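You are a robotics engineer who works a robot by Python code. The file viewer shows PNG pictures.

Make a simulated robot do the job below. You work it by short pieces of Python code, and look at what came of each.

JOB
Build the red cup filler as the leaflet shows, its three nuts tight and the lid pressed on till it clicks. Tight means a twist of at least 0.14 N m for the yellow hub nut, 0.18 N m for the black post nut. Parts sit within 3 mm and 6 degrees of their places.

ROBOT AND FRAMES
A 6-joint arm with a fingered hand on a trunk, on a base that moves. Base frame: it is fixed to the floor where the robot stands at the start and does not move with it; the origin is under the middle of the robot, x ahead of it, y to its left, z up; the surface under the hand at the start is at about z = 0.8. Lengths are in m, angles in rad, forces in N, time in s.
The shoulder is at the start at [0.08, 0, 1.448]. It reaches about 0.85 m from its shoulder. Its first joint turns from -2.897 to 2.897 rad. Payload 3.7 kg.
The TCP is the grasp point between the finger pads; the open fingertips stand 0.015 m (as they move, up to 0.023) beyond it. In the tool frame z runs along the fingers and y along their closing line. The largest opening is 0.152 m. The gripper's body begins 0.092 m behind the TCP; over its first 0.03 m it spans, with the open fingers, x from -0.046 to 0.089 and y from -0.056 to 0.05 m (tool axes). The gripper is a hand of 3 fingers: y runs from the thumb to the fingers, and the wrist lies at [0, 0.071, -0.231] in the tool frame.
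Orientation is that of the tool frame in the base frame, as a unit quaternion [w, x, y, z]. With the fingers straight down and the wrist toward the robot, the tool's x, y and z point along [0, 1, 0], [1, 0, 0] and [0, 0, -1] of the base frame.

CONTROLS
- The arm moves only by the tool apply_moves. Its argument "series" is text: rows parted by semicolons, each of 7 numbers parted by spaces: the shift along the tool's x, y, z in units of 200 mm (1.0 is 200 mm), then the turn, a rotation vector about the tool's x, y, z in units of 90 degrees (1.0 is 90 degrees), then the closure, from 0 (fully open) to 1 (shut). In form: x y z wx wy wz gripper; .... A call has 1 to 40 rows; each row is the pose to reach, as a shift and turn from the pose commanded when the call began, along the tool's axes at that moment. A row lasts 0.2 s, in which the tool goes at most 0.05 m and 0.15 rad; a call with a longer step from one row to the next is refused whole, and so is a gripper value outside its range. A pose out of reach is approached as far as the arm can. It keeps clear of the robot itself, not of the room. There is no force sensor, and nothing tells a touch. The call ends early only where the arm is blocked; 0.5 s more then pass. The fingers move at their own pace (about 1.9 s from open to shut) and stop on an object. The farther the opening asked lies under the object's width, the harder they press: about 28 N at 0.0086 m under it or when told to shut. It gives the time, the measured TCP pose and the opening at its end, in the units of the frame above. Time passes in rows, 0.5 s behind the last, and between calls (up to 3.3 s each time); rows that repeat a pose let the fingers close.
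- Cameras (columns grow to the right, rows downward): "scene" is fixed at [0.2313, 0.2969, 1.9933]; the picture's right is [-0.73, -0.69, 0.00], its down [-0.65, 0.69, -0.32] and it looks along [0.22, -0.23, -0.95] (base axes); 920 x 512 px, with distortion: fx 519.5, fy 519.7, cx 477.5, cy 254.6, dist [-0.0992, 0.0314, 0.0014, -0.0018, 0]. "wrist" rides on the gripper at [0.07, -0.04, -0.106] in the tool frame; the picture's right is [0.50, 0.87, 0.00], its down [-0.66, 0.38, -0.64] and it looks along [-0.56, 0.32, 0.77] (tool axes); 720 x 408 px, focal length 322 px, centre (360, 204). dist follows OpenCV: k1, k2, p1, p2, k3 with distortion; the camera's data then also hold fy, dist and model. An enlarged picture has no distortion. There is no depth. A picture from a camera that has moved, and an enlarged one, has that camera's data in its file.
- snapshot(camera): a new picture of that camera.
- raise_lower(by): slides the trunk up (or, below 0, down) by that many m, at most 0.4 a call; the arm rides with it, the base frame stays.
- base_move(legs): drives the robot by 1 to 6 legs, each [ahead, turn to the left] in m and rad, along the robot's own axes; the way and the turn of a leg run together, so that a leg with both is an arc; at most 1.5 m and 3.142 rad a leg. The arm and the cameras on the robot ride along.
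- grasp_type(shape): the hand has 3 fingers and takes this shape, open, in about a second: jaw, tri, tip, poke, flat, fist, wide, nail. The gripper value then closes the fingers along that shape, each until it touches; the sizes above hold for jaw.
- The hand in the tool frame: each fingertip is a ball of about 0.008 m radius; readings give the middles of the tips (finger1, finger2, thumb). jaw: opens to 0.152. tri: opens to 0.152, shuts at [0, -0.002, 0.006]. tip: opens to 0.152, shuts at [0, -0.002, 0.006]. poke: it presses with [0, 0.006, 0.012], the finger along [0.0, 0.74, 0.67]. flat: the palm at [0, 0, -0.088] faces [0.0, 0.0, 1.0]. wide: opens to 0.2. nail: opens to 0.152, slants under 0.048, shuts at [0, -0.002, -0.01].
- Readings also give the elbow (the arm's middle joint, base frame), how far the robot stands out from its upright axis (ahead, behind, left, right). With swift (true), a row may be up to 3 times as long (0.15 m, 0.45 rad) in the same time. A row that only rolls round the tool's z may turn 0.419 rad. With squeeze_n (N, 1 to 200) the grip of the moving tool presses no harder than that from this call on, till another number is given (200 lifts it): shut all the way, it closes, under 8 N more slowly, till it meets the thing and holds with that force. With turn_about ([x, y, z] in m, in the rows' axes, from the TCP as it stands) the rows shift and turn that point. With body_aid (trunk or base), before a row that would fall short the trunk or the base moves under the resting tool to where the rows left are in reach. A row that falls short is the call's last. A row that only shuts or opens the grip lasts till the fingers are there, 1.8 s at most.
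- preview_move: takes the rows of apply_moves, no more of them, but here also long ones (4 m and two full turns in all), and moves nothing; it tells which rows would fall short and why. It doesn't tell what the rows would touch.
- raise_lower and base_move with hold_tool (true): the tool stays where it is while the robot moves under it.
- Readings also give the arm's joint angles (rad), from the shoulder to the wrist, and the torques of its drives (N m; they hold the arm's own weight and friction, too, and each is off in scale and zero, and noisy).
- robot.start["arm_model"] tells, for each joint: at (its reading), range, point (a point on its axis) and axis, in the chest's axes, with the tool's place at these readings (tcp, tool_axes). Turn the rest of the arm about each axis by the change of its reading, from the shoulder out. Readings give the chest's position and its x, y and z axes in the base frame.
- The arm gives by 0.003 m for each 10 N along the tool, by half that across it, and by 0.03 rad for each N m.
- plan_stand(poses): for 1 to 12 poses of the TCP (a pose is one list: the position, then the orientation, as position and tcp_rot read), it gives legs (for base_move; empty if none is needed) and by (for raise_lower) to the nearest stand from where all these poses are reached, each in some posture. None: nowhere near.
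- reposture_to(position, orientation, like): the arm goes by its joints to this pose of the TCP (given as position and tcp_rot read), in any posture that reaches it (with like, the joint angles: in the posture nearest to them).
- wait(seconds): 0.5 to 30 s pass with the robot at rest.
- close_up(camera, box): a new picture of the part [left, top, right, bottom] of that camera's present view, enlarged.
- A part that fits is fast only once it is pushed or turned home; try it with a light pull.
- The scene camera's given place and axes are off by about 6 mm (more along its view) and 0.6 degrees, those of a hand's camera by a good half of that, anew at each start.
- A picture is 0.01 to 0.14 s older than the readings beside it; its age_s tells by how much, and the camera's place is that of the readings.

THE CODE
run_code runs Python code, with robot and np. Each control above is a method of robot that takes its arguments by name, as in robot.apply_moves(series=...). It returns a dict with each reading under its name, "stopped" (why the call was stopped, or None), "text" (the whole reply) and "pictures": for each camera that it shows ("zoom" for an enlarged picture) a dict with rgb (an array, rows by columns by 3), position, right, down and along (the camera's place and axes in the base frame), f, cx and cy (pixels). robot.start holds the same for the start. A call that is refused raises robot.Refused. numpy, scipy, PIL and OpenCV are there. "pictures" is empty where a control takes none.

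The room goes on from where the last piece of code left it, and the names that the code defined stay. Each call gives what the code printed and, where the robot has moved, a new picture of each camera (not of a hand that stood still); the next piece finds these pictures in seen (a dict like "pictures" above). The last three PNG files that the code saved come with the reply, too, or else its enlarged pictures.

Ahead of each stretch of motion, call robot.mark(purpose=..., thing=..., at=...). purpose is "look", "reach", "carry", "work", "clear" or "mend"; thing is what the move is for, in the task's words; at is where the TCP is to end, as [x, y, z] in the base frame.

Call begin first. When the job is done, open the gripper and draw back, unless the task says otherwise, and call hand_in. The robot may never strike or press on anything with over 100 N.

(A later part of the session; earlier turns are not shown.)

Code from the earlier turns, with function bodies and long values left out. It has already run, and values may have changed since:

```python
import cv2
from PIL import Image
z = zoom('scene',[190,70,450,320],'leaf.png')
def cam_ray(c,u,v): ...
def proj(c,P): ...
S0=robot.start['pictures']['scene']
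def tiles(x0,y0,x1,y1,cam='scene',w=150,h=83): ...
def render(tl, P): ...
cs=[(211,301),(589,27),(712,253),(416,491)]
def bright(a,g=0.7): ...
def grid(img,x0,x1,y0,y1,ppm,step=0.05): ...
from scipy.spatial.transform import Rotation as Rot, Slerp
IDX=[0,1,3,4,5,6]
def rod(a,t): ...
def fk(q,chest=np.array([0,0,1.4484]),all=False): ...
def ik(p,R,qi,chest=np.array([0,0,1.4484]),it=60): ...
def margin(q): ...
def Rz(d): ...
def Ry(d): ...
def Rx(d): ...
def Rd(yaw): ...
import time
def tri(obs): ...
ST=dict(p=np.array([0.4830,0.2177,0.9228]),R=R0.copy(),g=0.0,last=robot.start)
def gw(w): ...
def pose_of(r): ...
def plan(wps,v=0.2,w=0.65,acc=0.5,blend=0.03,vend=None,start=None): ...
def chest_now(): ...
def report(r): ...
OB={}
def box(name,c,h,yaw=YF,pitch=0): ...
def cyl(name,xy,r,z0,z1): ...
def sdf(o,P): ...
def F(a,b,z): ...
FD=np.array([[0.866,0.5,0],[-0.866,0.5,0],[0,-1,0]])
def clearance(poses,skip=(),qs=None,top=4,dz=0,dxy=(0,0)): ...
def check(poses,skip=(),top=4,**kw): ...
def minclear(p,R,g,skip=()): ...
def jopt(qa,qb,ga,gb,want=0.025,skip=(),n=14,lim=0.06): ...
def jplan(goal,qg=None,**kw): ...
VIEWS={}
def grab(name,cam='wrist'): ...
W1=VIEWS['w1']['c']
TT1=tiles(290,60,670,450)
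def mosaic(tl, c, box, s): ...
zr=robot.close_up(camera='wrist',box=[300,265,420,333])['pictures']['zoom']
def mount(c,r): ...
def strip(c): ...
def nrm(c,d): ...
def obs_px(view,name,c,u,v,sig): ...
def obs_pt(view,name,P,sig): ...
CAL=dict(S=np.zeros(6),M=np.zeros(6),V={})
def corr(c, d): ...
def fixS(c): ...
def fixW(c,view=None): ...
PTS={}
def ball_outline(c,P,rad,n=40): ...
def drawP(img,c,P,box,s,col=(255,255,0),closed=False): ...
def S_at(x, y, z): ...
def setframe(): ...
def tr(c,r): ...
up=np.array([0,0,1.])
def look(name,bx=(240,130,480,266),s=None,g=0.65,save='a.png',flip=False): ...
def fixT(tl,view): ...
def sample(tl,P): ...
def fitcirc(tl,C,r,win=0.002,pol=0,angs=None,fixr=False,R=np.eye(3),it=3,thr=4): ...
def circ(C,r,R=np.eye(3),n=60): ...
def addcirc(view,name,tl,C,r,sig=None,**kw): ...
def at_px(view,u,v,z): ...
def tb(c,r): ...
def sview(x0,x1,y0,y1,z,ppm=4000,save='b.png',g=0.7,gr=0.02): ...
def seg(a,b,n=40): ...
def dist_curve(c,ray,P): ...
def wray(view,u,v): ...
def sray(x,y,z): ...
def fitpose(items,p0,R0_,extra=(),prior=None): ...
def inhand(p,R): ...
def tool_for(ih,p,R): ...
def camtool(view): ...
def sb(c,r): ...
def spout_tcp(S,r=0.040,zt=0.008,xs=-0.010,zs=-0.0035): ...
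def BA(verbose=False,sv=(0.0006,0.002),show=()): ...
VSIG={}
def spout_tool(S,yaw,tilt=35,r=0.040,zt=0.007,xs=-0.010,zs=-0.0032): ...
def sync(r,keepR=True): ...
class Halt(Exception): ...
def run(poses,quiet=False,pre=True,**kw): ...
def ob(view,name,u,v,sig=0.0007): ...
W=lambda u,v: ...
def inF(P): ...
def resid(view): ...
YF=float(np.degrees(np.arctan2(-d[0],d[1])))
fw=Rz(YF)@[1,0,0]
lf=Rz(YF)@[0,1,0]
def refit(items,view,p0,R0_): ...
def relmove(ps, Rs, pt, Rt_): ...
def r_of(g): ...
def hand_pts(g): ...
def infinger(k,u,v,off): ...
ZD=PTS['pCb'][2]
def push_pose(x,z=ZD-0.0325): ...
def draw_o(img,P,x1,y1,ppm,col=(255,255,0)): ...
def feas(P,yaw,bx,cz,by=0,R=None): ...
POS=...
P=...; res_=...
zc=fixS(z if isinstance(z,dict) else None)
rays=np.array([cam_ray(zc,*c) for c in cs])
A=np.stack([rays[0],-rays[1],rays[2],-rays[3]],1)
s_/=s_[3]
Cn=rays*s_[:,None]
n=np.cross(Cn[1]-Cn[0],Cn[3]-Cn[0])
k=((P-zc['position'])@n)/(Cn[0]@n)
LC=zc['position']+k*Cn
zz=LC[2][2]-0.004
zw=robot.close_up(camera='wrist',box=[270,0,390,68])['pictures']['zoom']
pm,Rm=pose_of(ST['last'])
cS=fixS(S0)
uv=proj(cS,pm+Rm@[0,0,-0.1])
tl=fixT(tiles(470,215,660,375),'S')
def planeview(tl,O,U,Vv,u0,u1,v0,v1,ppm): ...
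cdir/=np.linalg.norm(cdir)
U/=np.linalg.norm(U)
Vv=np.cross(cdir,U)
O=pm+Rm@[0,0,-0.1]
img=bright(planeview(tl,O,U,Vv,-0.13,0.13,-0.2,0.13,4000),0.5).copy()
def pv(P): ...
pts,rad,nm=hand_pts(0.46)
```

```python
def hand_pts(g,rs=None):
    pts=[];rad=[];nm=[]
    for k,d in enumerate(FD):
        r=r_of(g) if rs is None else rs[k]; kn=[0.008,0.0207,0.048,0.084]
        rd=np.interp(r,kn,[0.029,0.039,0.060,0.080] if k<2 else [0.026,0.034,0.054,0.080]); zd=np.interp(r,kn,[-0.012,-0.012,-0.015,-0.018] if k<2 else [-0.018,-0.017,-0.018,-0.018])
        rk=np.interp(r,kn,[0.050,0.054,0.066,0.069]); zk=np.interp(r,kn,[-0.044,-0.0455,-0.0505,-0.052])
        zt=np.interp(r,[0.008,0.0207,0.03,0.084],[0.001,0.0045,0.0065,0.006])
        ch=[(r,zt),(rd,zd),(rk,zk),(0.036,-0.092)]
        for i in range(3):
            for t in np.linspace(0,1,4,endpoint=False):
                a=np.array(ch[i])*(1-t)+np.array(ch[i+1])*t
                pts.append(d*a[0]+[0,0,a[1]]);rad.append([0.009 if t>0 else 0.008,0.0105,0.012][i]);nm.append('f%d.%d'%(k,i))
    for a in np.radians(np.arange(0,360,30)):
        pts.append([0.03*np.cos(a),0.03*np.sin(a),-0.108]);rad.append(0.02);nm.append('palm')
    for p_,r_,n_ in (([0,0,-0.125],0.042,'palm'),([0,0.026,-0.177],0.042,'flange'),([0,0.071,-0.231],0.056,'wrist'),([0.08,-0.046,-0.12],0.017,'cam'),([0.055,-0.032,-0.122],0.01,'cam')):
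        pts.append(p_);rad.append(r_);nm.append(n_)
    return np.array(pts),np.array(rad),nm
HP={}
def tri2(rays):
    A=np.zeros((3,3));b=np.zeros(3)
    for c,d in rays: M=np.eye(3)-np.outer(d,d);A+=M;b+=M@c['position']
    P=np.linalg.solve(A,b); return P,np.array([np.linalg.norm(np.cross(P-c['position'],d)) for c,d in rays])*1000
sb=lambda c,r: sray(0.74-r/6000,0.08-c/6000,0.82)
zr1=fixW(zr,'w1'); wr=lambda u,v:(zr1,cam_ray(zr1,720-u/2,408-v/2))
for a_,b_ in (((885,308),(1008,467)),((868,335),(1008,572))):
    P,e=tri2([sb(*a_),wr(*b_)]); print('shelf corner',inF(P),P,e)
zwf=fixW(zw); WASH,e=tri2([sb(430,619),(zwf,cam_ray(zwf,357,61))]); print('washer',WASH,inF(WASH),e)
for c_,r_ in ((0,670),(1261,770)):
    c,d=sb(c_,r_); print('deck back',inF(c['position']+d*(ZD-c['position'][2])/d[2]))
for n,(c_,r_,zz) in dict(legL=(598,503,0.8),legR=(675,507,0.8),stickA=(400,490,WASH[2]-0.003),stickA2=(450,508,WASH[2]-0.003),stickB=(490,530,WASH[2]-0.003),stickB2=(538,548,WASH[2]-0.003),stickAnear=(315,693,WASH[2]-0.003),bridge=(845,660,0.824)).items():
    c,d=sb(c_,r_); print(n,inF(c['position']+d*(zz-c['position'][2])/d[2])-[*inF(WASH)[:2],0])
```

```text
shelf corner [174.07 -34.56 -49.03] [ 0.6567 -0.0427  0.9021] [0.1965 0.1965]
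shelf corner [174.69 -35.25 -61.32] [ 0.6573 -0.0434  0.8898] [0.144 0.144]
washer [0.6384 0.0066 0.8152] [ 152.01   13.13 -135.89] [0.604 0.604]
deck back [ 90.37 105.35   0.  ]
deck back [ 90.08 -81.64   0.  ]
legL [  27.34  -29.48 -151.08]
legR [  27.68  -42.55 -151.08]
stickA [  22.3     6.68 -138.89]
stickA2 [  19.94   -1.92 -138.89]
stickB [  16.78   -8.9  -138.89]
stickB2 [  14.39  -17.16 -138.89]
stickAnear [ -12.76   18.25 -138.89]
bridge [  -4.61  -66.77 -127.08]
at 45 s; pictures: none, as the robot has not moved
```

```python
box('deck',F(0.0025,0,ZD-0.007),[0.0878,0.125,0.007],YF)
box('wallL',F(0.033,0.1,0.872),[0.052,0.01,0.066],YF); box('wallR',F(0.033,-0.1,0.872),[0.052,0.01,0.066],YF)
box('shelf',F(0.174+0.09,0.19,0.896),[0.09,0.225,0.0062],YF)
box('legR',F(0.179+0.008,-0.023,0.845),[0.008,0.007,0.045],YF)
box('legL',F(0.179+0.008,0.40,0.845),[0.008,0.007,0.045],YF)
lc=LC.mean(0); box('leaflet',lc+0.002*fw,[0.002,0.21,0.151],YF,29.4)
box('bridge',[*PTS['brc'][:2],0.82],[0.122,0.026,0.0045],YF)
box('plate',F(0.0025,0,0.804),[0.0878,0.125,0.004],YF)
box('flange',F(-0.05,0,ZD-0.0175),[0.028,0.028,0.002],YF); cyl('funnel',F(-0.05,0,0),0.0205,ZD-0.072,ZD-0.0175)
near=['deck','wallL','wallR','shelf','legR','leaflet','bridge','plate','table','postL','postR','postC']
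def pinch_pose(C,head,tilt,third,r,zt=0.0055,k3=1):
    """two fingers pinch across C; the free finger k3 points toward heading 'head' (deg, world); tilt>0 leans the hand away from it"""
    yaw=head-{0:60,1:-60,2:180}[k3]
    R=Rz(head)@Ry(-tilt)@Rz(-head)@Rd(yaw)
    return C-R@(-0.5*r*FD[k3]+[0,0,zt]),R
def cl(p,R,pts,rad,names=near):
    P=pts@R.T+p; d=[(sdf(OB[n],P)-rad) for n in names]; j=int(np.argmin([x.min() for x in d])); return d[j].min(),names[j],d[j].argmin()
res_=[]
Cw=WASH-[0,0,0.0015]
for k3 in (0,1,2):
  for head in range(0,360,10):
    for tilt in range(-60,61,4):
        rs=[0.029]*3; pts,rad,nm=hand_pts(0,rs)
        p,R=pinch_pose(Cw,head+YF,tilt,None,0.026,k3=k3); d,n,j=cl(p,R,pts,rad); res_.append((d,k3,head,tilt,n,nm[j]))
res_.sort(key=lambda x:-x[0])
for x in res_[:25]: print('%.1f'%(x[0]*1000),x[1:])
print()
for x in [x for x in res_ if min(abs((x[2]-162+180)%360-180),abs((x[2]+18+180)%360-180))<=32][:12]: print('%.1f'%(x[0]*1000),x[1:])
```

```text
-2.1 (2, 20, 60, 'wallR', 'wrist')
-2.6 (1, 290, 32, 'shelf', 'f0.2')
-2.8 (1, 290, 44, 'wallL', 'palm')
-3.0 (1, 290, 36, 'shelf', 'palm')
-3.1 (2, 100, 60, 'legR', 'f0.1')
-3.2 (2, 100, 56, 'legR', 'f0.1')
-3.2 (2, 100, 52, 'legR', 'f0.1')
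-3.2 (1, 290, 40, 'shelf', 'palm')
-3.3 (1, 180, -4, 'leaflet', 'cam')
-3.6 (1, 110, 56, 'shelf', 'palm')
-3.6 (2, 110, 56, 'shelf', 'palm')
-4.3 (1, 170, -4, 'leaflet', 'cam')
-4.5 (1, 190, -4, 'legR', 'f0.2')
-5.3 (1, 100, 56, 'legR', 'f2.1')
-5.3 (0, 110, 56, 'deck', 'cam')
-5.4 (1, 100, 52, 'legR', 'f2.1')
-5.5 (1, 100, 48, 'shelf', 'palm')
-5.5 (2, 100, 48, 'shelf', 'palm')
-5.7 (1, 290, 48, 'wallL', 'palm')
-6.0 (2, 110, 60, 'shelf', 'f2.2')
-6.0 (0, 110, 60, 'shelf', 'f0.2')
-6.3 (0, 290, 28, 'shelf', 'f2.2')
-6.3 (1, 290, 28, 'shelf', 'f0.2')
-6.4 (2, 100, 44, 'shelf', 'palm')
-6.4 (1, 100, 44, 'shelf', 'palm')

-3.3 (1, 180, -4, 'leaflet', 'cam')
-4.3 (1, 170, -4, 'leaflet', 'cam')
-4.5 (1, 190, -4, 'legR', 'f0.2')
-7.3 (0, 180, 4, 'leaflet', 'palm')
-7.3 (1, 180, 4, 'leaflet', 'palm')
-7.5 (2, 0, 60, 'deck', 'cam')
-7.5 (2, 10, 60, 'deck', 'cam')
-7.5 (2, 350, 60, 'deck', 'cam')
-7.7 (2, 170, -4, 'deck', 'cam')
-7.7 (0, 190, 0, 'legR', 'f2.2')
-8.0 (0, 190, -4, 'deck', 'cam')
-8.7 (2, 160, -4, 'shelf', 'f0.2')
at 45 s; pictures: none, as the robot has not moved
```

```python
from scipy.optimize import minimize
def hand_pts(g,rs=None):
    pts=[];rad=[];nm=[]
    for k,d in enumerate(FD):
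        r=r_of(g) if rs is None else rs[k]; kn=[0.008,0.0207,0.048,0.084]
        rd=np.interp(r,kn,[0.029,0.039,0.060,0.080] if k<2 else [0.026,0.034,0.054,0.080]); zd=np.interp(r,kn,[-0.012,-0.012,-0.015,-0.018] if k<2 else [-0.018,-0.017,-0.018,-0.018])
        rk=np.interp(r,kn,[0.050,0.054,0.066,0.069]); zk=np.interp(r,kn,[-0.044,-0.0455,-0.0505,-0.052])
        zt=np.interp(r,[0.008,0.0207,0.03,0.084],[0.001,0.0045,0.0065,0.006])
        ch=[(r,zt),(rd,zd),(rk,zk),(0.036,-0.092)]
        for i in range(3):
            for t in np.linspace(0,1,4,endpoint=False):
                a=np.array(ch[i])*(1-t)+np.array(ch[i+1])*t
                pts.append(d*a[0]+[0,0,a[1]]);rad.append([0.0095 if t>0 else 0.008,0.0105,0.012][i]);nm.append('f%d.%d'%(k,i))
        for z_ in (-0.094,-0.106): pts.append(d*0.036+[0,0,z_]);rad.append(0.014);nm.append('fb%d'%k)
    for a in np.radians(np.arange(0,360,20)):
        pts.append([0.029*np.cos(a),0.029*np.sin(a),-0.108]);rad.append(0.018);nm.append('palm')
    for p_,r_,n_ in (([0,0,-0.125],0.04,'palm'),([0,0.013,-0.16],0.038,'flange'),([0,0.035,-0.188],0.04,'flange'),([0,0.071,-0.231],0.054,'wrist'),([0.08,-0.046,-0.12],0.017,'cam'),([0.055,-0.032,-0.122],0.01,'cam')):
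        pts.append(p_);rad.append(r_);nm.append(n_)
    return np.array(pts),np.array(rad),nm
HP={}
sd_=Rz(YF-18)@[1,0,0]; sl_=Rz(YF-18)@[0,1,0]
for n in ('pin','hopper'): pass
cyl('pin',S_at(*tr(478,143),0.885),0.009,0.81,0.887); cyl('ynut',PTS['ynut'],0.018,0.81,0.826); cyl('bdisc',PTS['bhub'],0.075,0.8,0.806); cyl('bhub',PTS['bhub'],0.013,0.8,0.822)
cyl('lid',PTS['lidk'],0.06,0.8,0.81); cyl('lidk',PTS['lidk'],0.011,0.8,0.829)
near2=near+['pin','hopper','ynut','bhub','lidk','cup2']
def pp(Cw,x,k3):
    head,tilt,roll=x[:3]; p,R=pinch_pose(Cw,head+YF,tilt,None,0.0266,k3=k3)
    D=rod(Rz(head+YF)@[1,0,0],np.radians(roll)); return Cw+D@(p-Cw),D@R
pts,rad,nm=hand_pts(0,[0.031]*3)
for s_ in (0,0.008,0.015):
    Cw=WASH+[0,0,0.0]-s_*sd_
    for k3 in (0,1,2):
        for x0 in ((100,55,0),(290,38,0),(180,-4,0)):
            f=lambda x:-cl(*pp(Cw,x,k3),pts,rad,near2)[0]+1e-3*max(0,abs(x[2])-8)+1e-3*max(0,x[1]-68)
            o=minimize(f,x0,method='Nelder-Mead',options=dict(initial_simplex=np.array(x0)+np.r_[[[0,0,0]],np.eye(3)*5],maxfev=200))
            d,n,j=cl(*pp(Cw,o.x,k3),pts,rad,near2)
            if d>-0.002: print('s',s_,'k3',k3,o.x.round(1),'%.1f'%(d*1000),n,nm[j])
```

```text
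s 0 k3 0 [107.4  67.1  -1.6] -1.4 shelf f0.2
s 0 k3 0 [192.   -6.2  -8. ] -1.3 shelf f2.2
s 0 k3 1 [109.8  56.4  -5. ] 1.7 shelf palm
s 0 k3 1 [290.4  36.6  -0.5] 0.2 deck palm
s 0 k3 2 [107.   55.9  -4. ] 2.3 legR f0.1
s 0 k3 2 [170.2  -5.5   8. ] -0.5 wallL cam
s 0.008 k3 0 [190.9  -0.1  -8. ] -0.7 legR f2.2
s 0.008 k3 1 [110.3  57.4  -3.5] -0.7 table cam
s 0.008 k3 1 [292.8  42.2  -7.2] 0.1 shelf palm
s 0.008 k3 2 [111.7  62.6  -3.2] 2.0 table f1.1
s 0.015 k3 0 [188.9   6.1  -8. ] 0.4 deck cam
s 0.015 k3 1 [284.3  32.4  -3.9] 0.9 shelf f0.2
s 0.015 k3 2 [118.7  62.9  -6. ] -1.5 shelf palm
at 45 s; pictures: none, as the robot has not moved
```

```python
def Fview(tl,a0,a1,b0,b1,z,ppm,g=0.7,step=0.02):
    A,B=np.meshgrid(np.arange(a1,a0,-1/ppm),np.arange(b1,b0,-1/ppm),indexing='ij')
    P=F(0,0,z)+A[...,None]*fw+B[...,None]*lf
    return grid(bright(render(tl,P),g),a0,a1,b0,b1,ppm,step)
TT1f=fixT(TT1,'S')
Image.fromarray(Fview(TT1f,0.06,0.41,-0.33,0.06,0.80,4000)).save('a.png')
```

```text
at 45 s; pictures: a.png
```

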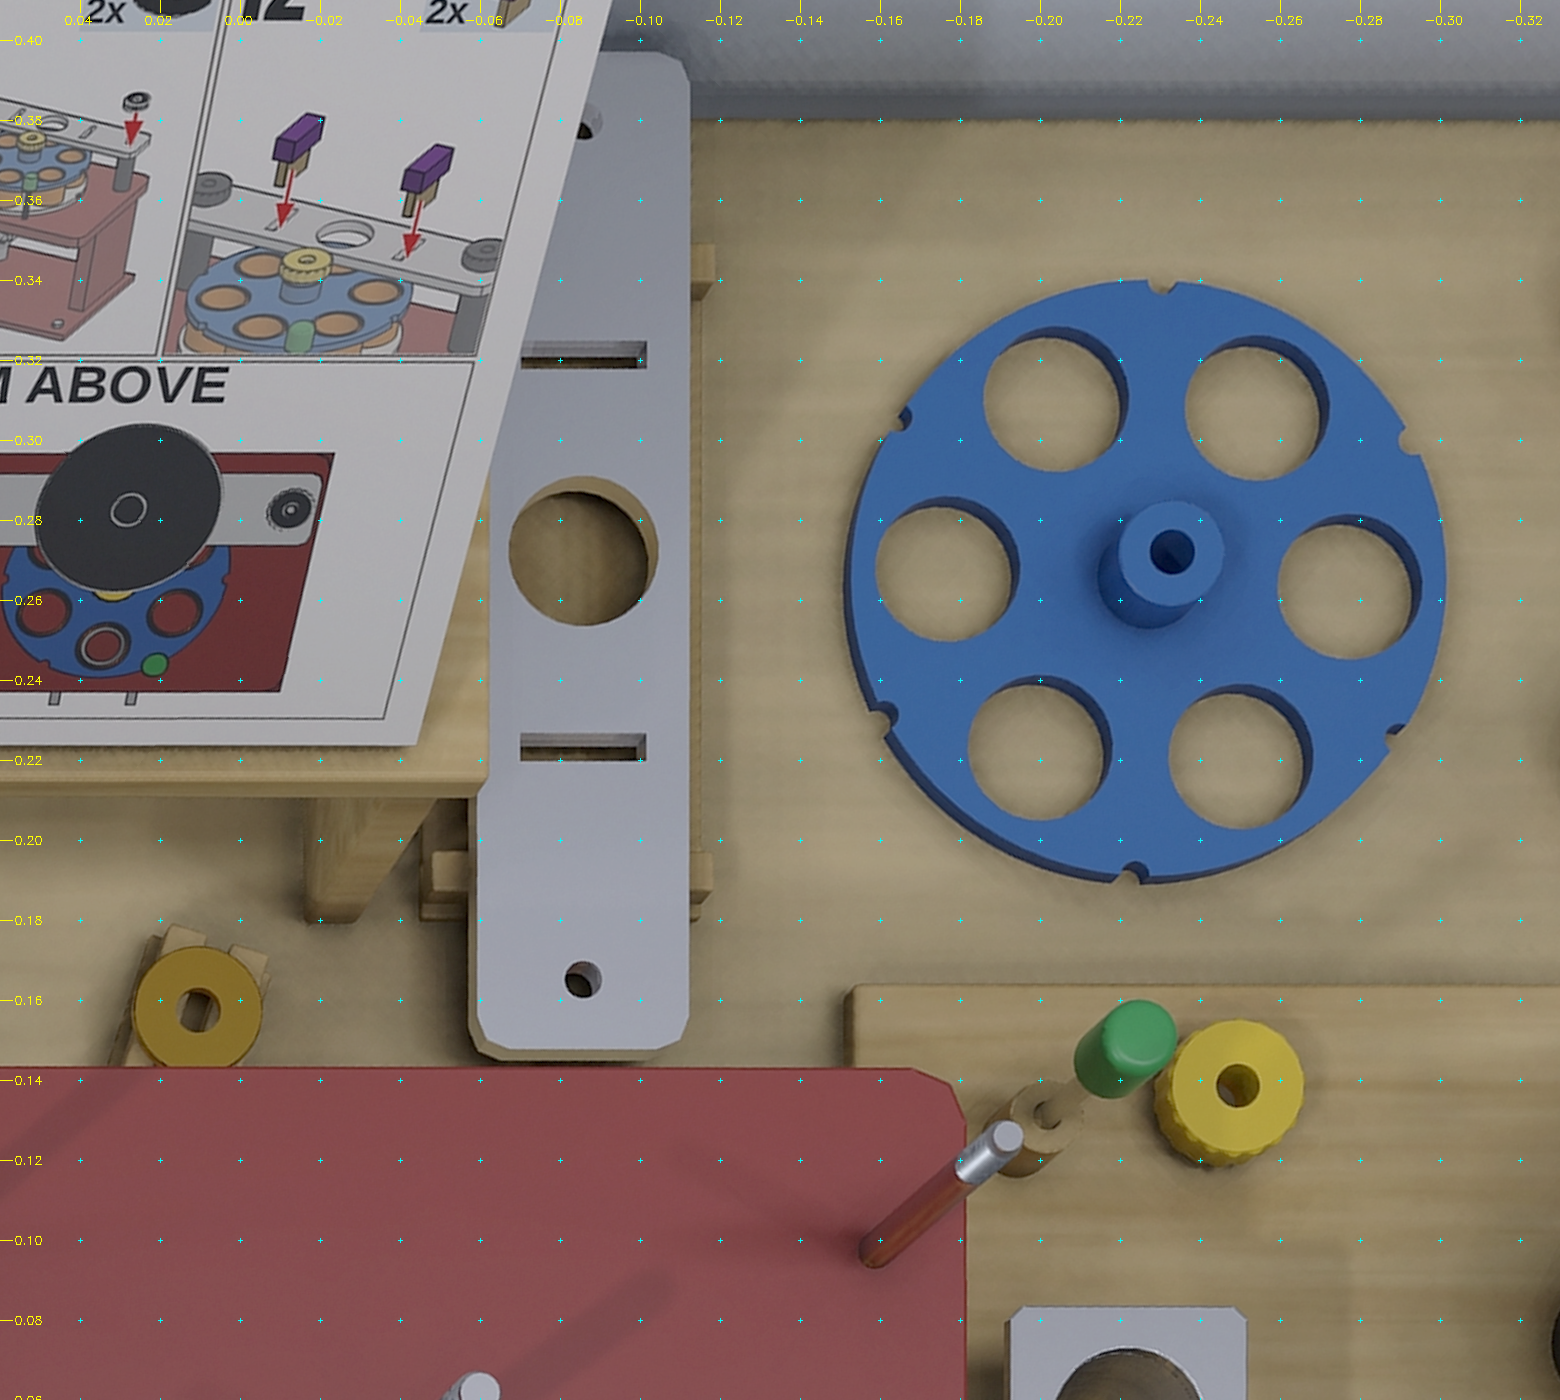

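```python
def hand_pts(g,rs=None):
    pts=[];rad=[];nm=[]
    for k,d in enumerate(FD):
        r=r_of(g) if rs is None else rs[k]; kn=[0.008,0.0207,0.048,0.084]
        rd=np.interp(r,kn,[0.029,0.039,0.060,0.080] if k<2 else [0.026,0.034,0.054,0.080]); zd=np.interp(r,kn,[-0.012,-0.012,-0.015,-0.018] if k<2 else [-0.018,-0.017,-0.018,-0.018])
        rk=np.interp(r,kn,[0.050,0.054,0.066,0.069]); zk=np.interp(r,kn,[-0.044,-0.0455,-0.0505,-0.052])
        zt=np.interp(r,[0.008,0.0207,0.03,0.084],[0.001,0.0045,0.0065,0.006])
        ch=[(r,zt),(rd,zd),(rk,zk),(0.036,-0.092)]
        for i in range(3):
            for t in np.linspace(0,1,4,endpoint=False):
                a=np.array(ch[i])*(1-t)+np.array(ch[i+1])*t
                pts.append(d*a[0]+[0,0,a[1]]);rad.append([0.0095 if t>0 else 0.008,0.0105,0.012][i]);nm.append('f%d.%d'%(k,i))
    for a in np.radians(np.arange(0,360,20)):
        pts.append([0.029*np.cos(a),0.032*np.sin(a),-0.107]);rad.append(0.0195);nm.append('palm')
    for p_,r_,n_ in (([0,0,-0.125],0.041,'palm'),([0,0.013,-0.16],0.038,'flange'),([0,0.035,-0.188],0.04,'flange'),([0,0.071,-0.231],0.054,'wrist'),([0.08,-0.046,-0.12],0.017,'cam'),([0.055,-0.032,-0.122],0.01,'cam')):
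        pts.append(p_);rad.append(r_);nm.append(n_)
    return np.array(pts),np.array(rad),nm
HP={}
box('bridge',F(0.2615,-0.079,0.8205),[0.1225,0.025,0.0045],YF)
box('bstick',F(0.1865,-0.078,0.808),[0.006,0.035,0.008],YF); box('bstick2',F(0.337,-0.078,0.808),[0.006,0.035,0.008],YF)
box('tray',F(0.01,-0.277,0.805),[0.15,0.126,0.005],YF)
box('wall',F(0.40,0,1.2),[0.012,1,0.6],YF)
box('table',F(0.115,0,0.78),[0.265,0.41,0.02],YF)
cyl('bdisc',F(0.265,-0.226,0),0.075,0.8,0.806)
near3=['deck','wallL','wallR','shelf','legR','leaflet','bridge','bstick','plate','tray','postL','postR','postC','pin','hopper','ynut','bhub','bdisc','wall','cup4','cup5']
def fpose(tip,k,head,r,lean,side):
    """fingertip k at 'tip', pointing to frame heading 'head'; lean: hand leans toward that finger; side: leans to its left"""
    hd=head+YF; R=Rz(hd)@Rx(-side)@Ry(lean)@Rz(-hd)@Rd(hd-{0:60,1:-60,2:180}[k])
    return tip-R@(FD[k]*r+[0,0,0.0062]),R
def ikb(p,R,chest,br):
    az=np.arctan2(p[1]-chest[1],p[0]-chest[0]); yaw=np.arctan2(R[1,1],R[0,1]); rel=(yaw-az)%(2*np.pi)
    if br>0: rel-=2*np.pi
    if br<0 and rel>5.2: rel-=2*np.pi
    q,e=ik(p,R,[-az,0.5,0,1.2,-0.4*np.sin(rel),-1.2,np.clip(-rel,-3.4,3.4)],chest=np.array(chest),it=30)
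    return q,(margin(q) if e<5e-4 else -1)
WAY=[(0.152,0.013,0.8215),(0.143,-0.012,0.815),(0.128,-0.03,0.8095),(0.117,-0.05,0.8095),(0.116,-0.085,0.8095),(0.122,-0.118,0.8095),(0.15,-0.129,0.8095),(0.188,-0.147,0.8095)]
HPr={r:hand_pts(0,[r]*3) for r in (0.03,0.045,0.06,0.072,0.084)}
t=time.time()
for w_ in WAY:
    tip=F(*w_); out=[]
    for k in range(3):
        best=[]
        for head in range(70,200,10):
            b=(-1,)
            for r_ in (0.045,0.06,0.084):
                pts,rad,nm=HPr[r_]; keep=np.arange(len(pts))!=k*12
                for lean in (5,10,16,24):
                    for side in (-15,-7,0,7,15):
                        p,R=fpose(tip,k,head,r_,lean,side); P=pts@R.T+p
                        low=(P[:,2]-rad)[[12*j for j in range(3) if j!=k]].min()-0.8
                        d=min(low,cl(p,R,pts,rad,near3)[0])
                        if d>b[0]: b=(d,r_,lean,side)
            if b[0]>0.004: best.append('%d:%.0f(r%.0f,%d,%d)'%(head,b[0]*1000,b[1]*1000,*b[2:]))
        print(w_[:2],'k',k,' '.join(best))
    if time.time()-t>200: break
```

```text
(0.152, 0.013) k 0 
(0.152, 0.013) k 1 100:8(r84,5,7) 110:8(r84,5,7)
(0.152, 0.013) k 2 120:6(r84,16,15)
(0.143, -0.012) k 0 
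(0.143, -0.012) k 1 90:5(r84,5,-7) 100:13(r84,10,0) 110:8(r84,16,0) 120:9(r84,16,7)
(0.143, -0.012) k 2 90:5(r84,5,-7) 100:5(r84,10,-7) 130:11(r84,16,15)
(0.128, -0.03) k 0 
(0.128, -0.03) k 1 90:8(r84,16,-15) 100:13(r84,10,-7) 110:9(r84,16,-7)
(0.128, -0.03) k 2 90:5(r84,10,-7) 100:9(r84,10,-7) 110:4(r84,10,-7) 130:7(r84,16,7) 140:9(r84,16,7)
(0.117, -0.05) k 0 
(0.117, -0.05) k 1 90:8(r84,16,-15) 100:9(r84,16,-15) 110:7(r84,16,-7) 130:5(r84,24,-7)
(0.117, -0.05) k 2 90:5(r84,16,-15) 100:5(r84,10,-7) 140:10(r84,16,0) 150:9(r84,16,7)
(0.116, -0.085) k 0 140:7(r84,16,7) 150:14(r84,16,7) 160:14(r84,16,7) 170:6(r84,10,7)
(0.116, -0.085) k 1 80:6(r84,24,-15) 90:8(r84,16,-15) 100:10(r60,16,-15) 110:8(r45,16,-15) 130:11(r84,16,-15) 140:7(r84,24,-15) 150:7(r84,10,7) 160:10(r84,16,15) 170:9(r84,16,15)
(0.116, -0.085) k 2 80:7(r84,24,-15) 90:8(r84,16,-15) 100:9(r84,16,-15) 110:4(r84,16,-7) 140:12(r84,16,0) 150:12(r84,16,7) 160:14(r84,16,7) 170:9(r84,16,15)
(0.122, -0.118) k 0 100:5(r84,10,0) 110:12(r84,10,0) 120:11(r84,16,0) 130:11(r84,16,0) 140:13(r84,16,7) 150:14(r84,16,7) 160:14(r84,16,7) 170:13(r84,24,-7) 180:9(r84,16,0)
(0.122, -0.118) k 1 70:5(r84,24,-15) 80:7(r84,16,-15) 90:7(r84,16,-15) 100:7(r84,16,-15) 110:7(r84,16,-15) 120:7(r84,16,-15) 130:8(r84,10,-7) 140:13(r84,16,7) 150:14(r84,16,7) 160:14(r84,24,15) 170:15(r84,24,15) 180:15(r84,24,15) 190:8(r60,16,15)
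(0.122, -0.118) k 2 70:5(r84,24,-15) 80:11(r84,10,-7) 90:12(r84,10,0) 100:12(r84,10,0) 110:12(r84,10,0) 120:11(r84,16,0) 130:11(r84,16,0) 140:13(r84,16,7) 150:14(r84,16,7) 160:14(r84,16,7) 170:14(r84,16,7) 180:14(r84,16,7)
(0.15, -0.129) k 0 70:8(r84,24,-15) 100:7(r84,10,0) 110:14(r84,16,0) 120:14(r84,16,0) 130:14(r84,16,0) 140:14(r84,16,0) 150:14(r84,16,0) 160:14(r84,24,0) 170:13(r84,24,0) 180:11(r84,16,0) 190:10(r84,16,15)
(0.15, -0.129) k 1 70:14(r84,16,-7) 80:14(r84,16,-7) 90:13(r84,16,-7) 100:10(r84,24,-7) 110:8(r84,24,-15) 120:12(r84,16,-7) 130:13(r84,10,0) 140:14(r84,16,0) 150:14(r84,16,0) 160:14(r84,24,0) 170:13(r84,24,0) 180:13(r84,24,0) 190:12(r60,24,0)
(0.15, -0.129) k 2 70:14(r84,16,-7) 80:14(r84,16,-7) 90:13(r84,16,0) 100:14(r84,16,7) 110:14(r84,16,0) 120:14(r84,16,0) 130:14(r84,16,0) 140:14(r84,16,0) 150:14(r84,16,0) 160:14(r84,24,0) 170:13(r84,24,0) 180:13(r84,24,0) 190:11(r84,24,15)
(0.188, -0.147) k 0 70:19(r84,16,-7) 80:20(r84,24,-7) 90:20(r84,24,-15) 100:19(r84,16,0) 110:20(r84,16,-7) 120:19(r84,16,0) 130:19(r84,16,0) 140:19(r84,16,0) 150:19(r84,16,0) 160:18(r84,16,7) 170:18(r84,16,7) 180:19(r84,16,7) 190:19(r84,16,7)
(0.188, -0.147) k 1 70:20(r84,24,-15) 80:20(r84,24,-15) 90:20(r84,24,-15) 100:20(r84,24,-15) 110:20(r84,24,-15) 120:20(r84,24,-15) 130:20(r84,24,-15) 140:19(r84,24,-15) 150:19(r84,16,-7) 160:18(r84,16,7) 170:18(r84,16,7) 180:19(r84,16,7) 190:19(r84,16,7)
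(0.188, -0.147) k 2 70:20(r84,24,-15) 80:20(r84,24,-15) 90:20(r84,24,-15) 100:20(r84,24,-15) 110:20(r84,24,-15) 120:20(r84,24,-15) 130:20(r84,16,-7) 140:19(r84,16,-7) 150:19(r84,16,-7) 160:18(r84,16,7) 170:18(r84,16,7) 180:19(r84,16,7) 190:19(r84,16,7)
at 45 s; pictures: none, as the robot has not moved
```

```python
def arm_pts(q,chest):
    _,_,J,_=fk(q,np.array(chest),True)
    return np.array([J[2]+(J[4]-J[2])*t for t in np.linspace(0,0.85,8)]),np.full(8,0.05)
pts84,rad84,nm84=HPr[0.084]
def evalp(tip,x,chest,qi,k=1):
    p,R=fpose(tip,k,x[0],0.084,x[1],x[2]); q,e=ik(p,R,qi,np.array(chest),it=15)
    A,ra=arm_pts(q,chest); P=np.r_[pts84@R.T+p,A]; rr=np.r_[rad84,ra]
    low=(P[:,2]-rr)[[0,24]].min()-0.8
    ds=[(sdf(OB[n],P)-rr) for n in near3]; j=int(np.argmin([d.min() for d in ds])); d=min(low,ds[j].min())
    return d,(margin(q) if e<5e-4 else -e*100),q,near3[j]+':'+(nm84+['forearm']*8)[ds[j].argmin()],p,R
def optway(chest,WAY,x0=(100,6,5),verbose=True):
    x=np.array(x0,float); q=np.array([0.1,0.6,0,0.9,-0.2,-0.9,-2.7]); out=[]
    for w_ in WAY:
        tip=F(*w_); xp=x.copy()
        def f(y):
            d,m,qq,_,_,_=evalp(tip,y,chest,q)
            return -min(d,0.012)+0.2*max(0,0.07-m)+0.1*max(0,0.3-qq[3])+(2e-6*np.sum((y-xp)**2) if out else 0)
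        o=minimize(f,x,method='Nelder-Mead',options=dict(initial_simplex=x+np.r_[[[0,0,0]],np.eye(3)*[-4,4,-4]],maxfev=120)); x=o.x
        d,m,q,n,p,R=evalp(tip,x,chest,q); out.append((x.copy(),p,R,q))
        if verbose: print('  ',w_[:2],x.round(0),'clear %.1f'%(d*1000),n,'margin %.2f'%m,q[IDX].round(2))
    return out
for chest in ((0.15,0,1.42),(0.2,0,1.42)):
    print(chest); o_=optway(chest,WAY)
```

```text
(0.15, 0, 1.42)
   (0.152, 0.013) [102.   6.   1.] clear 3.6 leaflet:palm margin 0.27 [ 0.07  0.15  1.45 -0.36 -0.91 -2.73]
   (0.143, -0.012) [96.  4. -4.] clear 11.3 postC:forearm margin 0.27 [ 0.15  0.18  1.41 -0.34 -0.98 -2.73]
   (0.128, -0.03) [103.   8.  -6.] clear 11.6 postR:forearm margin 0.12 [ 0.15  0.16  1.41 -0.33 -0.96 -2.88]
   (0.117, -0.05) [104.  13. -10.] clear 10.8 bridge:f1.1 margin 0.07 [ 0.14  0.17  1.42 -0.41 -0.99 -2.93]
   (0.116, -0.085) [103.  21. -12.] clear 10.3 deck:palm margin 0.07 [ 0.15  0.17  1.41 -0.54 -0.97 -2.93]
   (0.122, -0.118) [104.  29. -10.] clear 7.1 bridge:f1.1 margin 0.07 [ 0.16  0.13  1.43 -0.67 -0.86 -2.93]
   (0.15, -0.129) [ 89.  19. -19.] clear 11.7 postR:forearm margin 0.22 [ 0.25  0.43  1.01 -0.62 -1.04 -2.78]
   (0.188, -0.147) [ 89.  19. -19.] clear 12.0 bdisc:f2.0 margin 0.32 [ 0.27  0.63  0.65 -0.68 -0.89 -2.68]
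(0.2, 0, 1.42)
   (0.152, 0.013) [108.   5.   3.] clear 3.0 bridge:f2.0 margin 0.07 [ 0.13 -0.01  1.63 -0.19 -0.85 -2.93]
   (0.143, -0.012) [100.   3.  -4.] clear 9.1 postC:forearm margin 0.15 [ 0.18  0.04  1.58 -0.26 -0.99 -2.86]
   (0.128, -0.03) [102.   7.  -6.] clear 8.7 postR:forearm margin 0.07 [ 0.19  0.02  1.59 -0.29 -0.99 -2.93]
   (0.117, -0.05) [101.  11. -10.] clear 9.5 bdisc:f2.0 margin 0.07 [ 0.19  0.03  1.59 -0.38 -1.05 -2.93]
   (0.116, -0.085) [ 98.  18. -12.] clear 9.6 bridge:f1.1 margin 0.08 [ 0.19  0.04  1.58 -0.51 -1.04 -2.92]
   (0.122, -0.118) [ 93.  27. -10.] clear 6.2 bridge:f1.1 margin 0.20 [ 0.19  0.02  1.57 -0.7  -0.99 -2.8 ]
   (0.15, -0.129) [ 79.  22. -21.] clear 12.0 postR:forearm margin 0.29 [ 0.26  0.32  1.19 -0.67 -1.21 -2.72]
   (0.188, -0.147) [ 79.  22. -21.] clear 12.7 bdisc:f2.0 margin 0.33 [ 0.28  0.47  0.93 -0.7  -1.12 -2.67]
at 45 s; pictures: none, as the robot has not moved
```

```python
CH=(0.14,0,1.4484)
q_=np.array([0.1,0.3,0,1.2,-0.3,-0.9,-2.7]); cand=[]
for hd in range(92,116,3):
    for le in (3,5,7,9,12):
        for si in (-4,0,3,6,9,12):
            d,m,q,n,p,R=evalp(F(*WAY[0]),(hd,le,si),CH,q_)
            if m>0.07: cand.append((round(d*1000,1),hd,le,si,n))
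cand.sort(reverse=True); print(cand[:6])
x0=cand[0][1:4]
for dz in (0.01,0.02,0.04,0.06,0.08,0.1,0.12,0.14,0.17,0.2):
    best=[]
    for dx in (-0.01,-0.005,0,0.005,0.01,0.015):
        for dy in (0,-0.01,-0.02,-0.04):
            d,m,q,n,p,R=evalp(F(*(np.array(WAY[0])+[dx,dy,dz])),x0,CH,q_); best.append((round(d*1000,1),dx,dy,n))
    z0=[b for b in best if b[1]==0 and b[2]==0][0]; best.sort(reverse=True); print(dz,z0,best[:2])
```

```text
[(np.float64(7.3), 110, 5, 9, 'postR:wrist'), (np.float64(7.2), 107, 5, 6, 'bridge:f2.0'), (np.float64(6.6), 104, 3, 9, 'bridge:f2.0'), (np.float64(6.6), 101, 7, 3, 'postC:forearm'), (np.float64(6.4), 104, 5, 6, 'postC:forearm'), (np.float64(6.1), 110, 5, 6, 'leaflet:palm')]
0.01 (np.float64(11.5), 0, 0, 'postR:wrist') [(np.float64(11.5), 0, 0, 'postR:wrist'), (np.float64(10.3), -0.005, 0, 'postR:wrist')]
0.02 (np.float64(15.3), 0, 0, 'shelf:f1.2') [(np.float64(15.3), 0, 0, 'shelf:f1.2'), (np.float64(13.6), -0.005, 0, 'deck:palm')]
0.04 (np.float64(14.8), 0, 0, 'shelf:f1.1') [(np.float64(19.7), -0.005, 0, 'shelf:f1.1'), (np.float64(19.7), -0.005, -0.01, 'shelf:f1.1')]
0.06 (np.float64(13.4), 0, 0, 'shelf:f1.0') [(np.float64(18.3), -0.005, -0.02, 'shelf:f1.0'), (np.float64(17.9), -0.005, -0.01, 'deck:f0.2')]
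0.08 (np.float64(13.9), 0, 0, 'shelf:f1.0') [(np.float64(18.8), -0.005, -0.01, 'shelf:f1.0'), (np.float64(18.8), -0.005, -0.02, 'shelf:f1.0')]
0.1 (np.float64(21.4), 0, 0, 'shelf:f1.0') [(np.float64(28.0), -0.01, -0.04, 'pin:f0.0'), (np.float64(25.3), -0.005, -0.04, 'shelf:f1.0')]
0.12 (np.float64(25.3), 0, 0, 'deck:f0.0') [(np.float64(39.8), -0.005, -0.04, 'leaflet:f1.0'), (np.float64(39.3), -0.01, -0.04, 'deck:f0.1')]
0.14 (np.float64(29.2), 0, 0, 'deck:f0.0') [(np.float64(46.3), -0.005, -0.04, 'deck:f0.0'), (np.float64(45.1), 0, -0.04, 'leaflet:f1.0')]
0.17 (np.float64(45.8), 0, 0, 'deck:f0.0') [(np.float64(59.6), 0, -0.04, 'leaflet:f1.0'), (np.float64(59.6), -0.005, -0.04, 'deck:f0.0')]
0.2 (np.float64(54.4), 0, 0, 'leaflet:f2.1') [(np.float64(78.5), -0.005, -0.04, 'leaflet:f1.0'), (np.float64(76.0), -0.01, -0.04, 'postR:f0.1')]
at 45 s; pictures: none, as the robot has not moved
```

```python
X0=(107,5,6)
pH,RH=fpose(F(0.150,0.003,1.06),1,*X0[:1],0.084,*X0[1:])
bx_now=ST['last']['chest position'][0]; ride=0.14-bx_now
goal=(pH-[ride,0,0],RH,0.0)
back=(ST['p']-0.055*fw+0.004*up,ST['R'],ST['g'])
c,Rc=chest_now()
qa,_=ik(back[0]-c,back[1],ST['last']['joint angles'],np.zeros(3)); qb,m=ikb(goal[0],goal[1],c,-1); print(qa,qb,m)
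wp=jopt(qa,qb,ST['g'],0.0,want=0.03,skip=('wall','leaflet','legL','shelf','cup3','cup4','cup5','lid','lidk','bdisc','bhub','bstick2','bstick','ynut','legR','bridge'))[1:-1]+[goal]
pl=plan([(back[0],None,None,0.08)]+wp,blend=0.015); qs=check(pl,skip=('funnel',))
print([tuple(x[0].round(3)) for x in pl[::3]])
clearance([(goal[0]+[t_,0,0],RH,0) for t_ in np.linspace(0,ride,12)])
```

```text
[-0.11   -0.1688  0.      1.9804 -0.0771 -1.3998  0.1849] [ 0.1461  0.2926  0.      2.0656 -0.1368 -1.5346 -3.0421] -0.040094823655137724
rows 29 ik err 0.0000 margin -0.04 end q [ 0.15  0.29  2.07 -0.14 -1.53 -3.04] max dq 0.15
clear: flange 4mm(f2.0,row 0), deck 6mm(f2.0,row 0), railR 12mm(f2.0,row 0), railL 14mm(f2.0,row 0)
[(np.float64(0.417), np.float64(0.01), np.float64(0.967)), (np.float64(0.375), np.float64(0.012), np.float64(0.971)), (np.float64(0.367), np.float64(-0.002), np.float64(0.985)), (np.float64(0.366), np.float64(-0.01), np.float64(0.999)), (np.float64(0.368), np.float64(-0.018), np.float64(1.012)), (np.float64(0.373), np.float64(-0.03), np.float64(1.025)), (np.float64(0.379), np.float64(-0.045), np.float64(1.039)), (np.float64(0.385), np.float64(-0.061), np.float64(1.053)), (np.float64(0.39), np.float64(-0.076), np.float64(1.066)), (np.float64(0.393), np.float64(-0.084), np.float64(1.073))]
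clear: postC 31mm(f1.0,row 5), postR 42mm(f0.0,row 8), leaflet 73mm(f2.0,row 11), deck 101mm(f1.0,row 1)
at 45 s; pictures: none, as the robot has not moved
```

```python
pH,RH=fpose(F(0.150,0.0,1.06),1,98,0.084,5,3)
goal=(pH-[ride,0,0],RH,0.0); qb,m=ikb(goal[0],goal[1],c,-1); print(qb,m)
wp=jopt(qa,qb,ST['g'],0.0,want=0.03,skip=('wall','leaflet','legL','shelf','cup3','cup4','cup5','lid','lidk','bdisc','bhub','bstick2','bstick','ynut','legR','bridge'))[1:-1]+[goal]
pl=plan([(back[0],None,None,0.08)]+wp,blend=0.015); qs=check(pl[4:],skip=('funnel',))
clearance([(goal[0]+[t_,0,0],RH,0) for t_ in np.linspace(0,ride,12)])
robot.mark(purpose='clear',thing='spout',at=[float(x) for x in goal[0]])
r=run(pl,squeeze_n=200)
img=look('w15',(0,0,720,408),2,save='a.png')
```

```text
[ 0.1136  0.3108  0.      2.0557 -0.2812 -1.6176 -2.9338] 0.06816064228655261
rows 24 ik err 0.0000 margin 0.07 end q [ 0.11  0.31  2.06 -0.28 -1.62 -2.93] max dq 0.15
clear: railR 29mm(f2.0,row 0), deck 30mm(f2.0,row 8), railL 42mm(f2.0,row 0), flange 44mm(f2.0,row 0)
clear: postC 31mm(f1.0,row 5), postR 41mm(f0.0,row 9), leaflet 94mm(f2.0,row 11), deck 101mm(f1.0,row 1)
t 50.6 pos [ 0.3823 -0.0882  1.0729] err mm [ 1.9  1.2 -0.6] rot err deg [ 0.02 -0.07 -0.11] w 0.1504 stopped None
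w15 mount [ 0.0698 -0.0406 -0.1047]
at 51 s; pictures: scene, wrist, a.png
```

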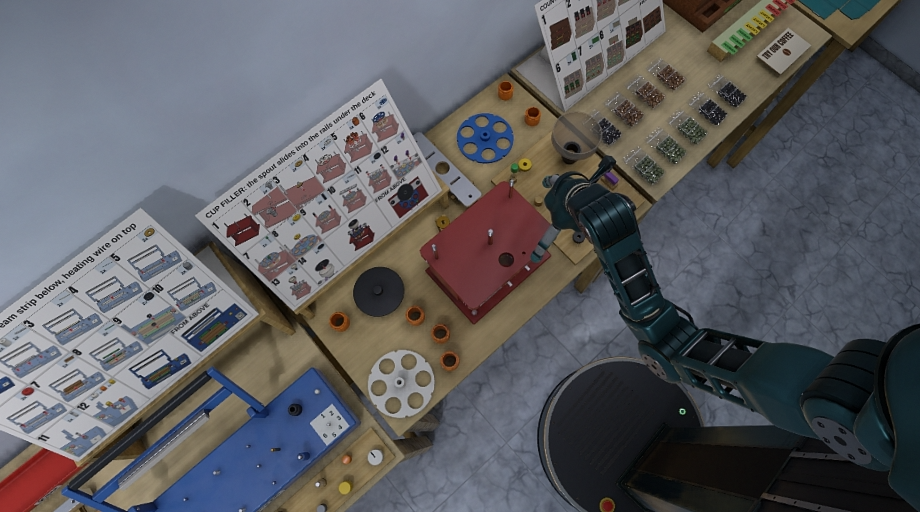

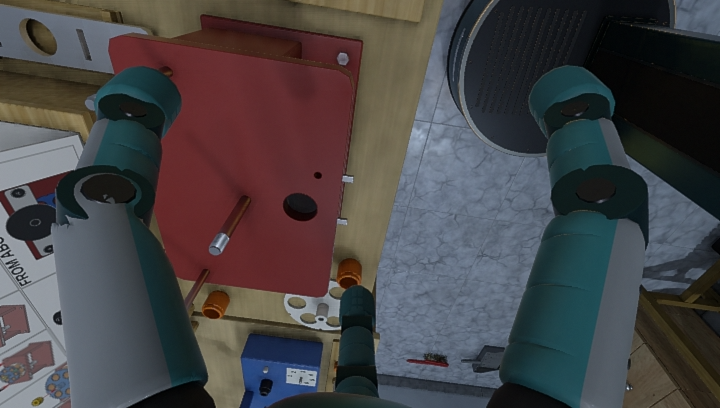

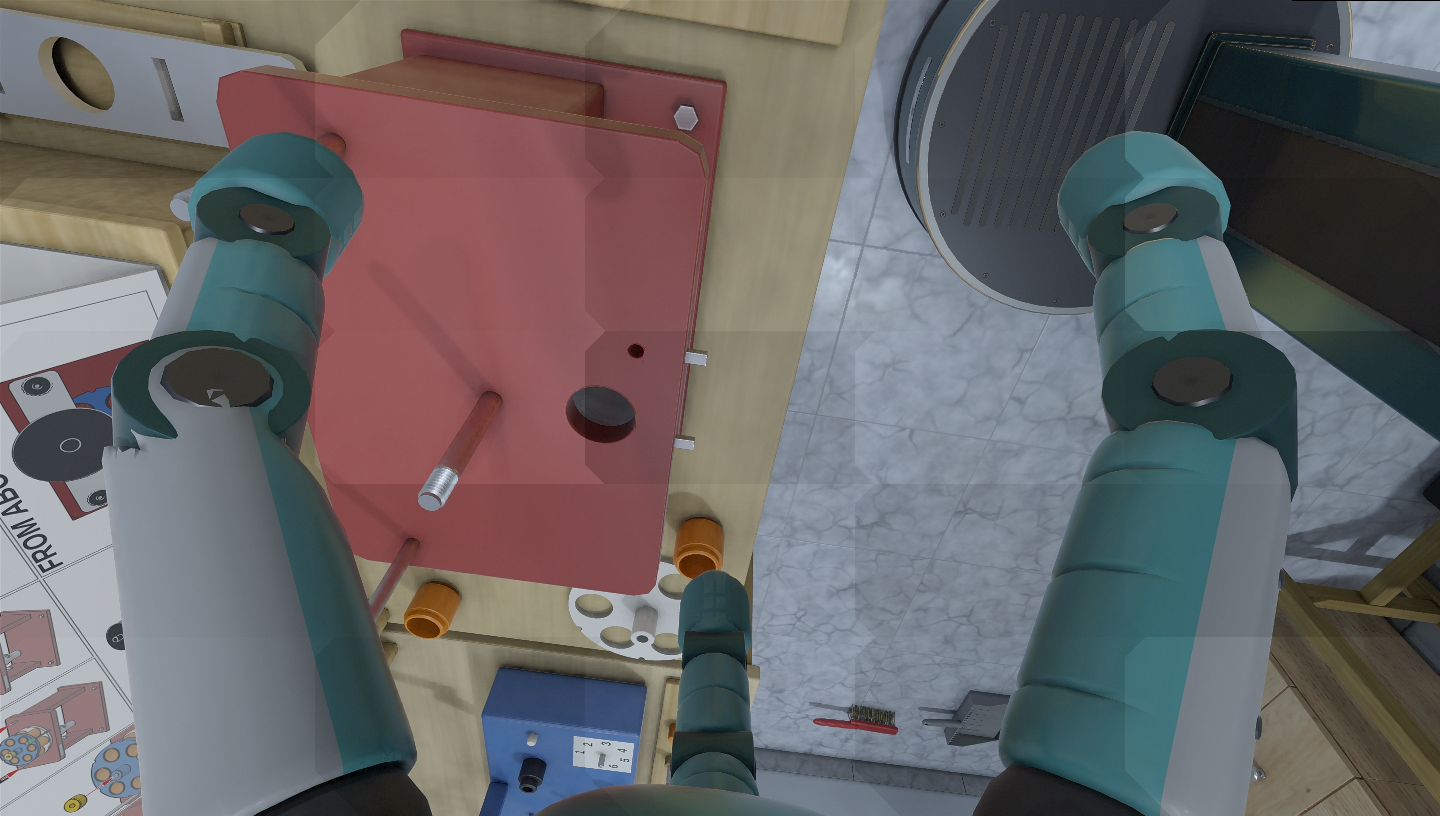

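```python
V=VIEWS['w15']; T=V['tl']
addcirc('w15','pinhole',T,at_px('w15',636,351,ZD),0.0036,pol=1)
addcirc('w15','hole',T,at_px('w15',601,413,ZD),0.0165,pol=1,win=0.003)
addcirc('S','pinhole',TT1,PTS['pinhole'],0.0036,pol=1,angs=np.arange(-120,120,3.)); addcirc('S','hole',TT1,PTS['hole'],0.0165,pol=1,angs=np.arange(-150,150,3.))
for n,(u,v,s_) in dict(pCt=(430,502,.001),boltR=(686,119,.001),cup0=(698,566,.002),cup2=(426,626,.002),whub=(642,639,.001),lipR=(706,359,.001),lipL=(694,444,.001)).items(): ob('w15',n,u,v,s_)
addcirc('w15','brc',T,at_px('w15',77,74,0.8245),0.0185,win=0.003)
addcirc('S','brc',TT1,PTS['brc'],0.0185,win=0.002)
addcirc('S','whub',TT1,S_at(0.72-882/3000,0.44-276/3000,0.835),0.0054,pol=1)
VSIG['w15']=(0.001,0.002)
BA(show=('pCb','pCt','whub','cup0','brc')); resid('w15'); print(CAL['V']['w15'])
```

```text
w15 pinhole [ 0.4201 -0.0261  0.9511] r 0.0033 inl 1.00
w15 hole [0.437  0.0094 0.9511] r 0.0159 inl 0.97
S pinhole [ 0.4193 -0.0265  0.951 ] r 0.0036 inl 0.86
S hole [0.4361 0.0092 0.951 ] r 0.0165 inl 0.83
w15 brc [ 0.7375 -0.0945  0.8245] r 0.0182 inl 0.97
S brc [ 0.7403 -0.0937  0.8233] r 0.0184 inl 0.99
S whub [0.4377 0.3422 0.835 ] r 0.0055 inl 1.00
cost 683.7 n 176 S [ 0.0014 -0.0086  0.0175  0.0029 -0.0113  0.001 ] 
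M [ 0.001  -0.002  -0.0077  0.0031  0.0011  0.0015] sd [0.0004 0.0016 0.0015 0.0018 0.0022 0.0016]
brc [ 0.74   -0.094   0.8224] [1.2 0.7 2.2]
cup0 [0.3933 0.2335 0.8392] [0.9 0.9 2.1]
pCb [0.4859 0.0052 0.951 ] [0.8 0.5 2. ]
pCt [0.4859 0.0052 1.0191] [0.8 0.5 2. ]
whub [0.438  0.3422 0.8336] [1.  1.2 2.3]
w15 pinhole(0.1,-0.2) hole(0.2,-0.1) pCt(-0.1,-0.0) boltR(0.0,-0.2) cup0(-2.1,0.1) cup2(84.5,-70.5) whub(0.1,-0.0) lipR(-0.1,0.4) lipL(-0.2,0.7) brc(-0.1,0.1)
[ 0.0004  0.0004 -0.0005  0.0009  0.0008 -0.001 ]
at 51 s; pictures: none, as the robot has not moved
```

```python
def ride_base(dx,turn=0.0):
    c0,R0_=chest_now(); r=robot.base_move(legs=[[float(dx),float(turn)]]); ST['last']=r; c1,R1_=chest_now()
    D=R1_@R0_.T; D=Rot.from_matrix(D).as_matrix(); ST['p']=c1+D@(ST['p']-c0); ST['R']=D@ST['R']; report(r); print('chest',c1,r['robot x, y, heading'])
    if r['stopped']: print(r['text']); raise Halt('base')
    return r
def ride_trunk(dz):
    c0,_=chest_now(); r=robot.raise_lower(by=float(dz)); ST['last']=r; c1,_=chest_now(); ST['p']=ST['p']+[0,0,c1[2]-c0[2]]; report(r); print('chest',c1)
    if r['stopped']: print(r['text']); raise Halt('trunk')
    return r
robot.mark(purpose='reach',thing='washer',at=[float(x) for x in fpose(F(*WAY[0]),1,107,0.084,5,6)[0]])
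r=ride_base(ride)
img=look('w16',(120,0,600,300),3,save='a.png')
```

```text
t 52.6 pos [ 0.6456 -0.0843  1.0743] err mm [ 2.6  0.9 -0.6] rot err deg [-0.19 -0.04  0.02] w 0.1504 stopped None
chest [0.1423 0.0013 1.4483] [0.146, -0.0002, 0.004]
w16 mount [ 0.0714 -0.0401 -0.1042]
at 53 s; pictures: scene, wrist, a.png
```

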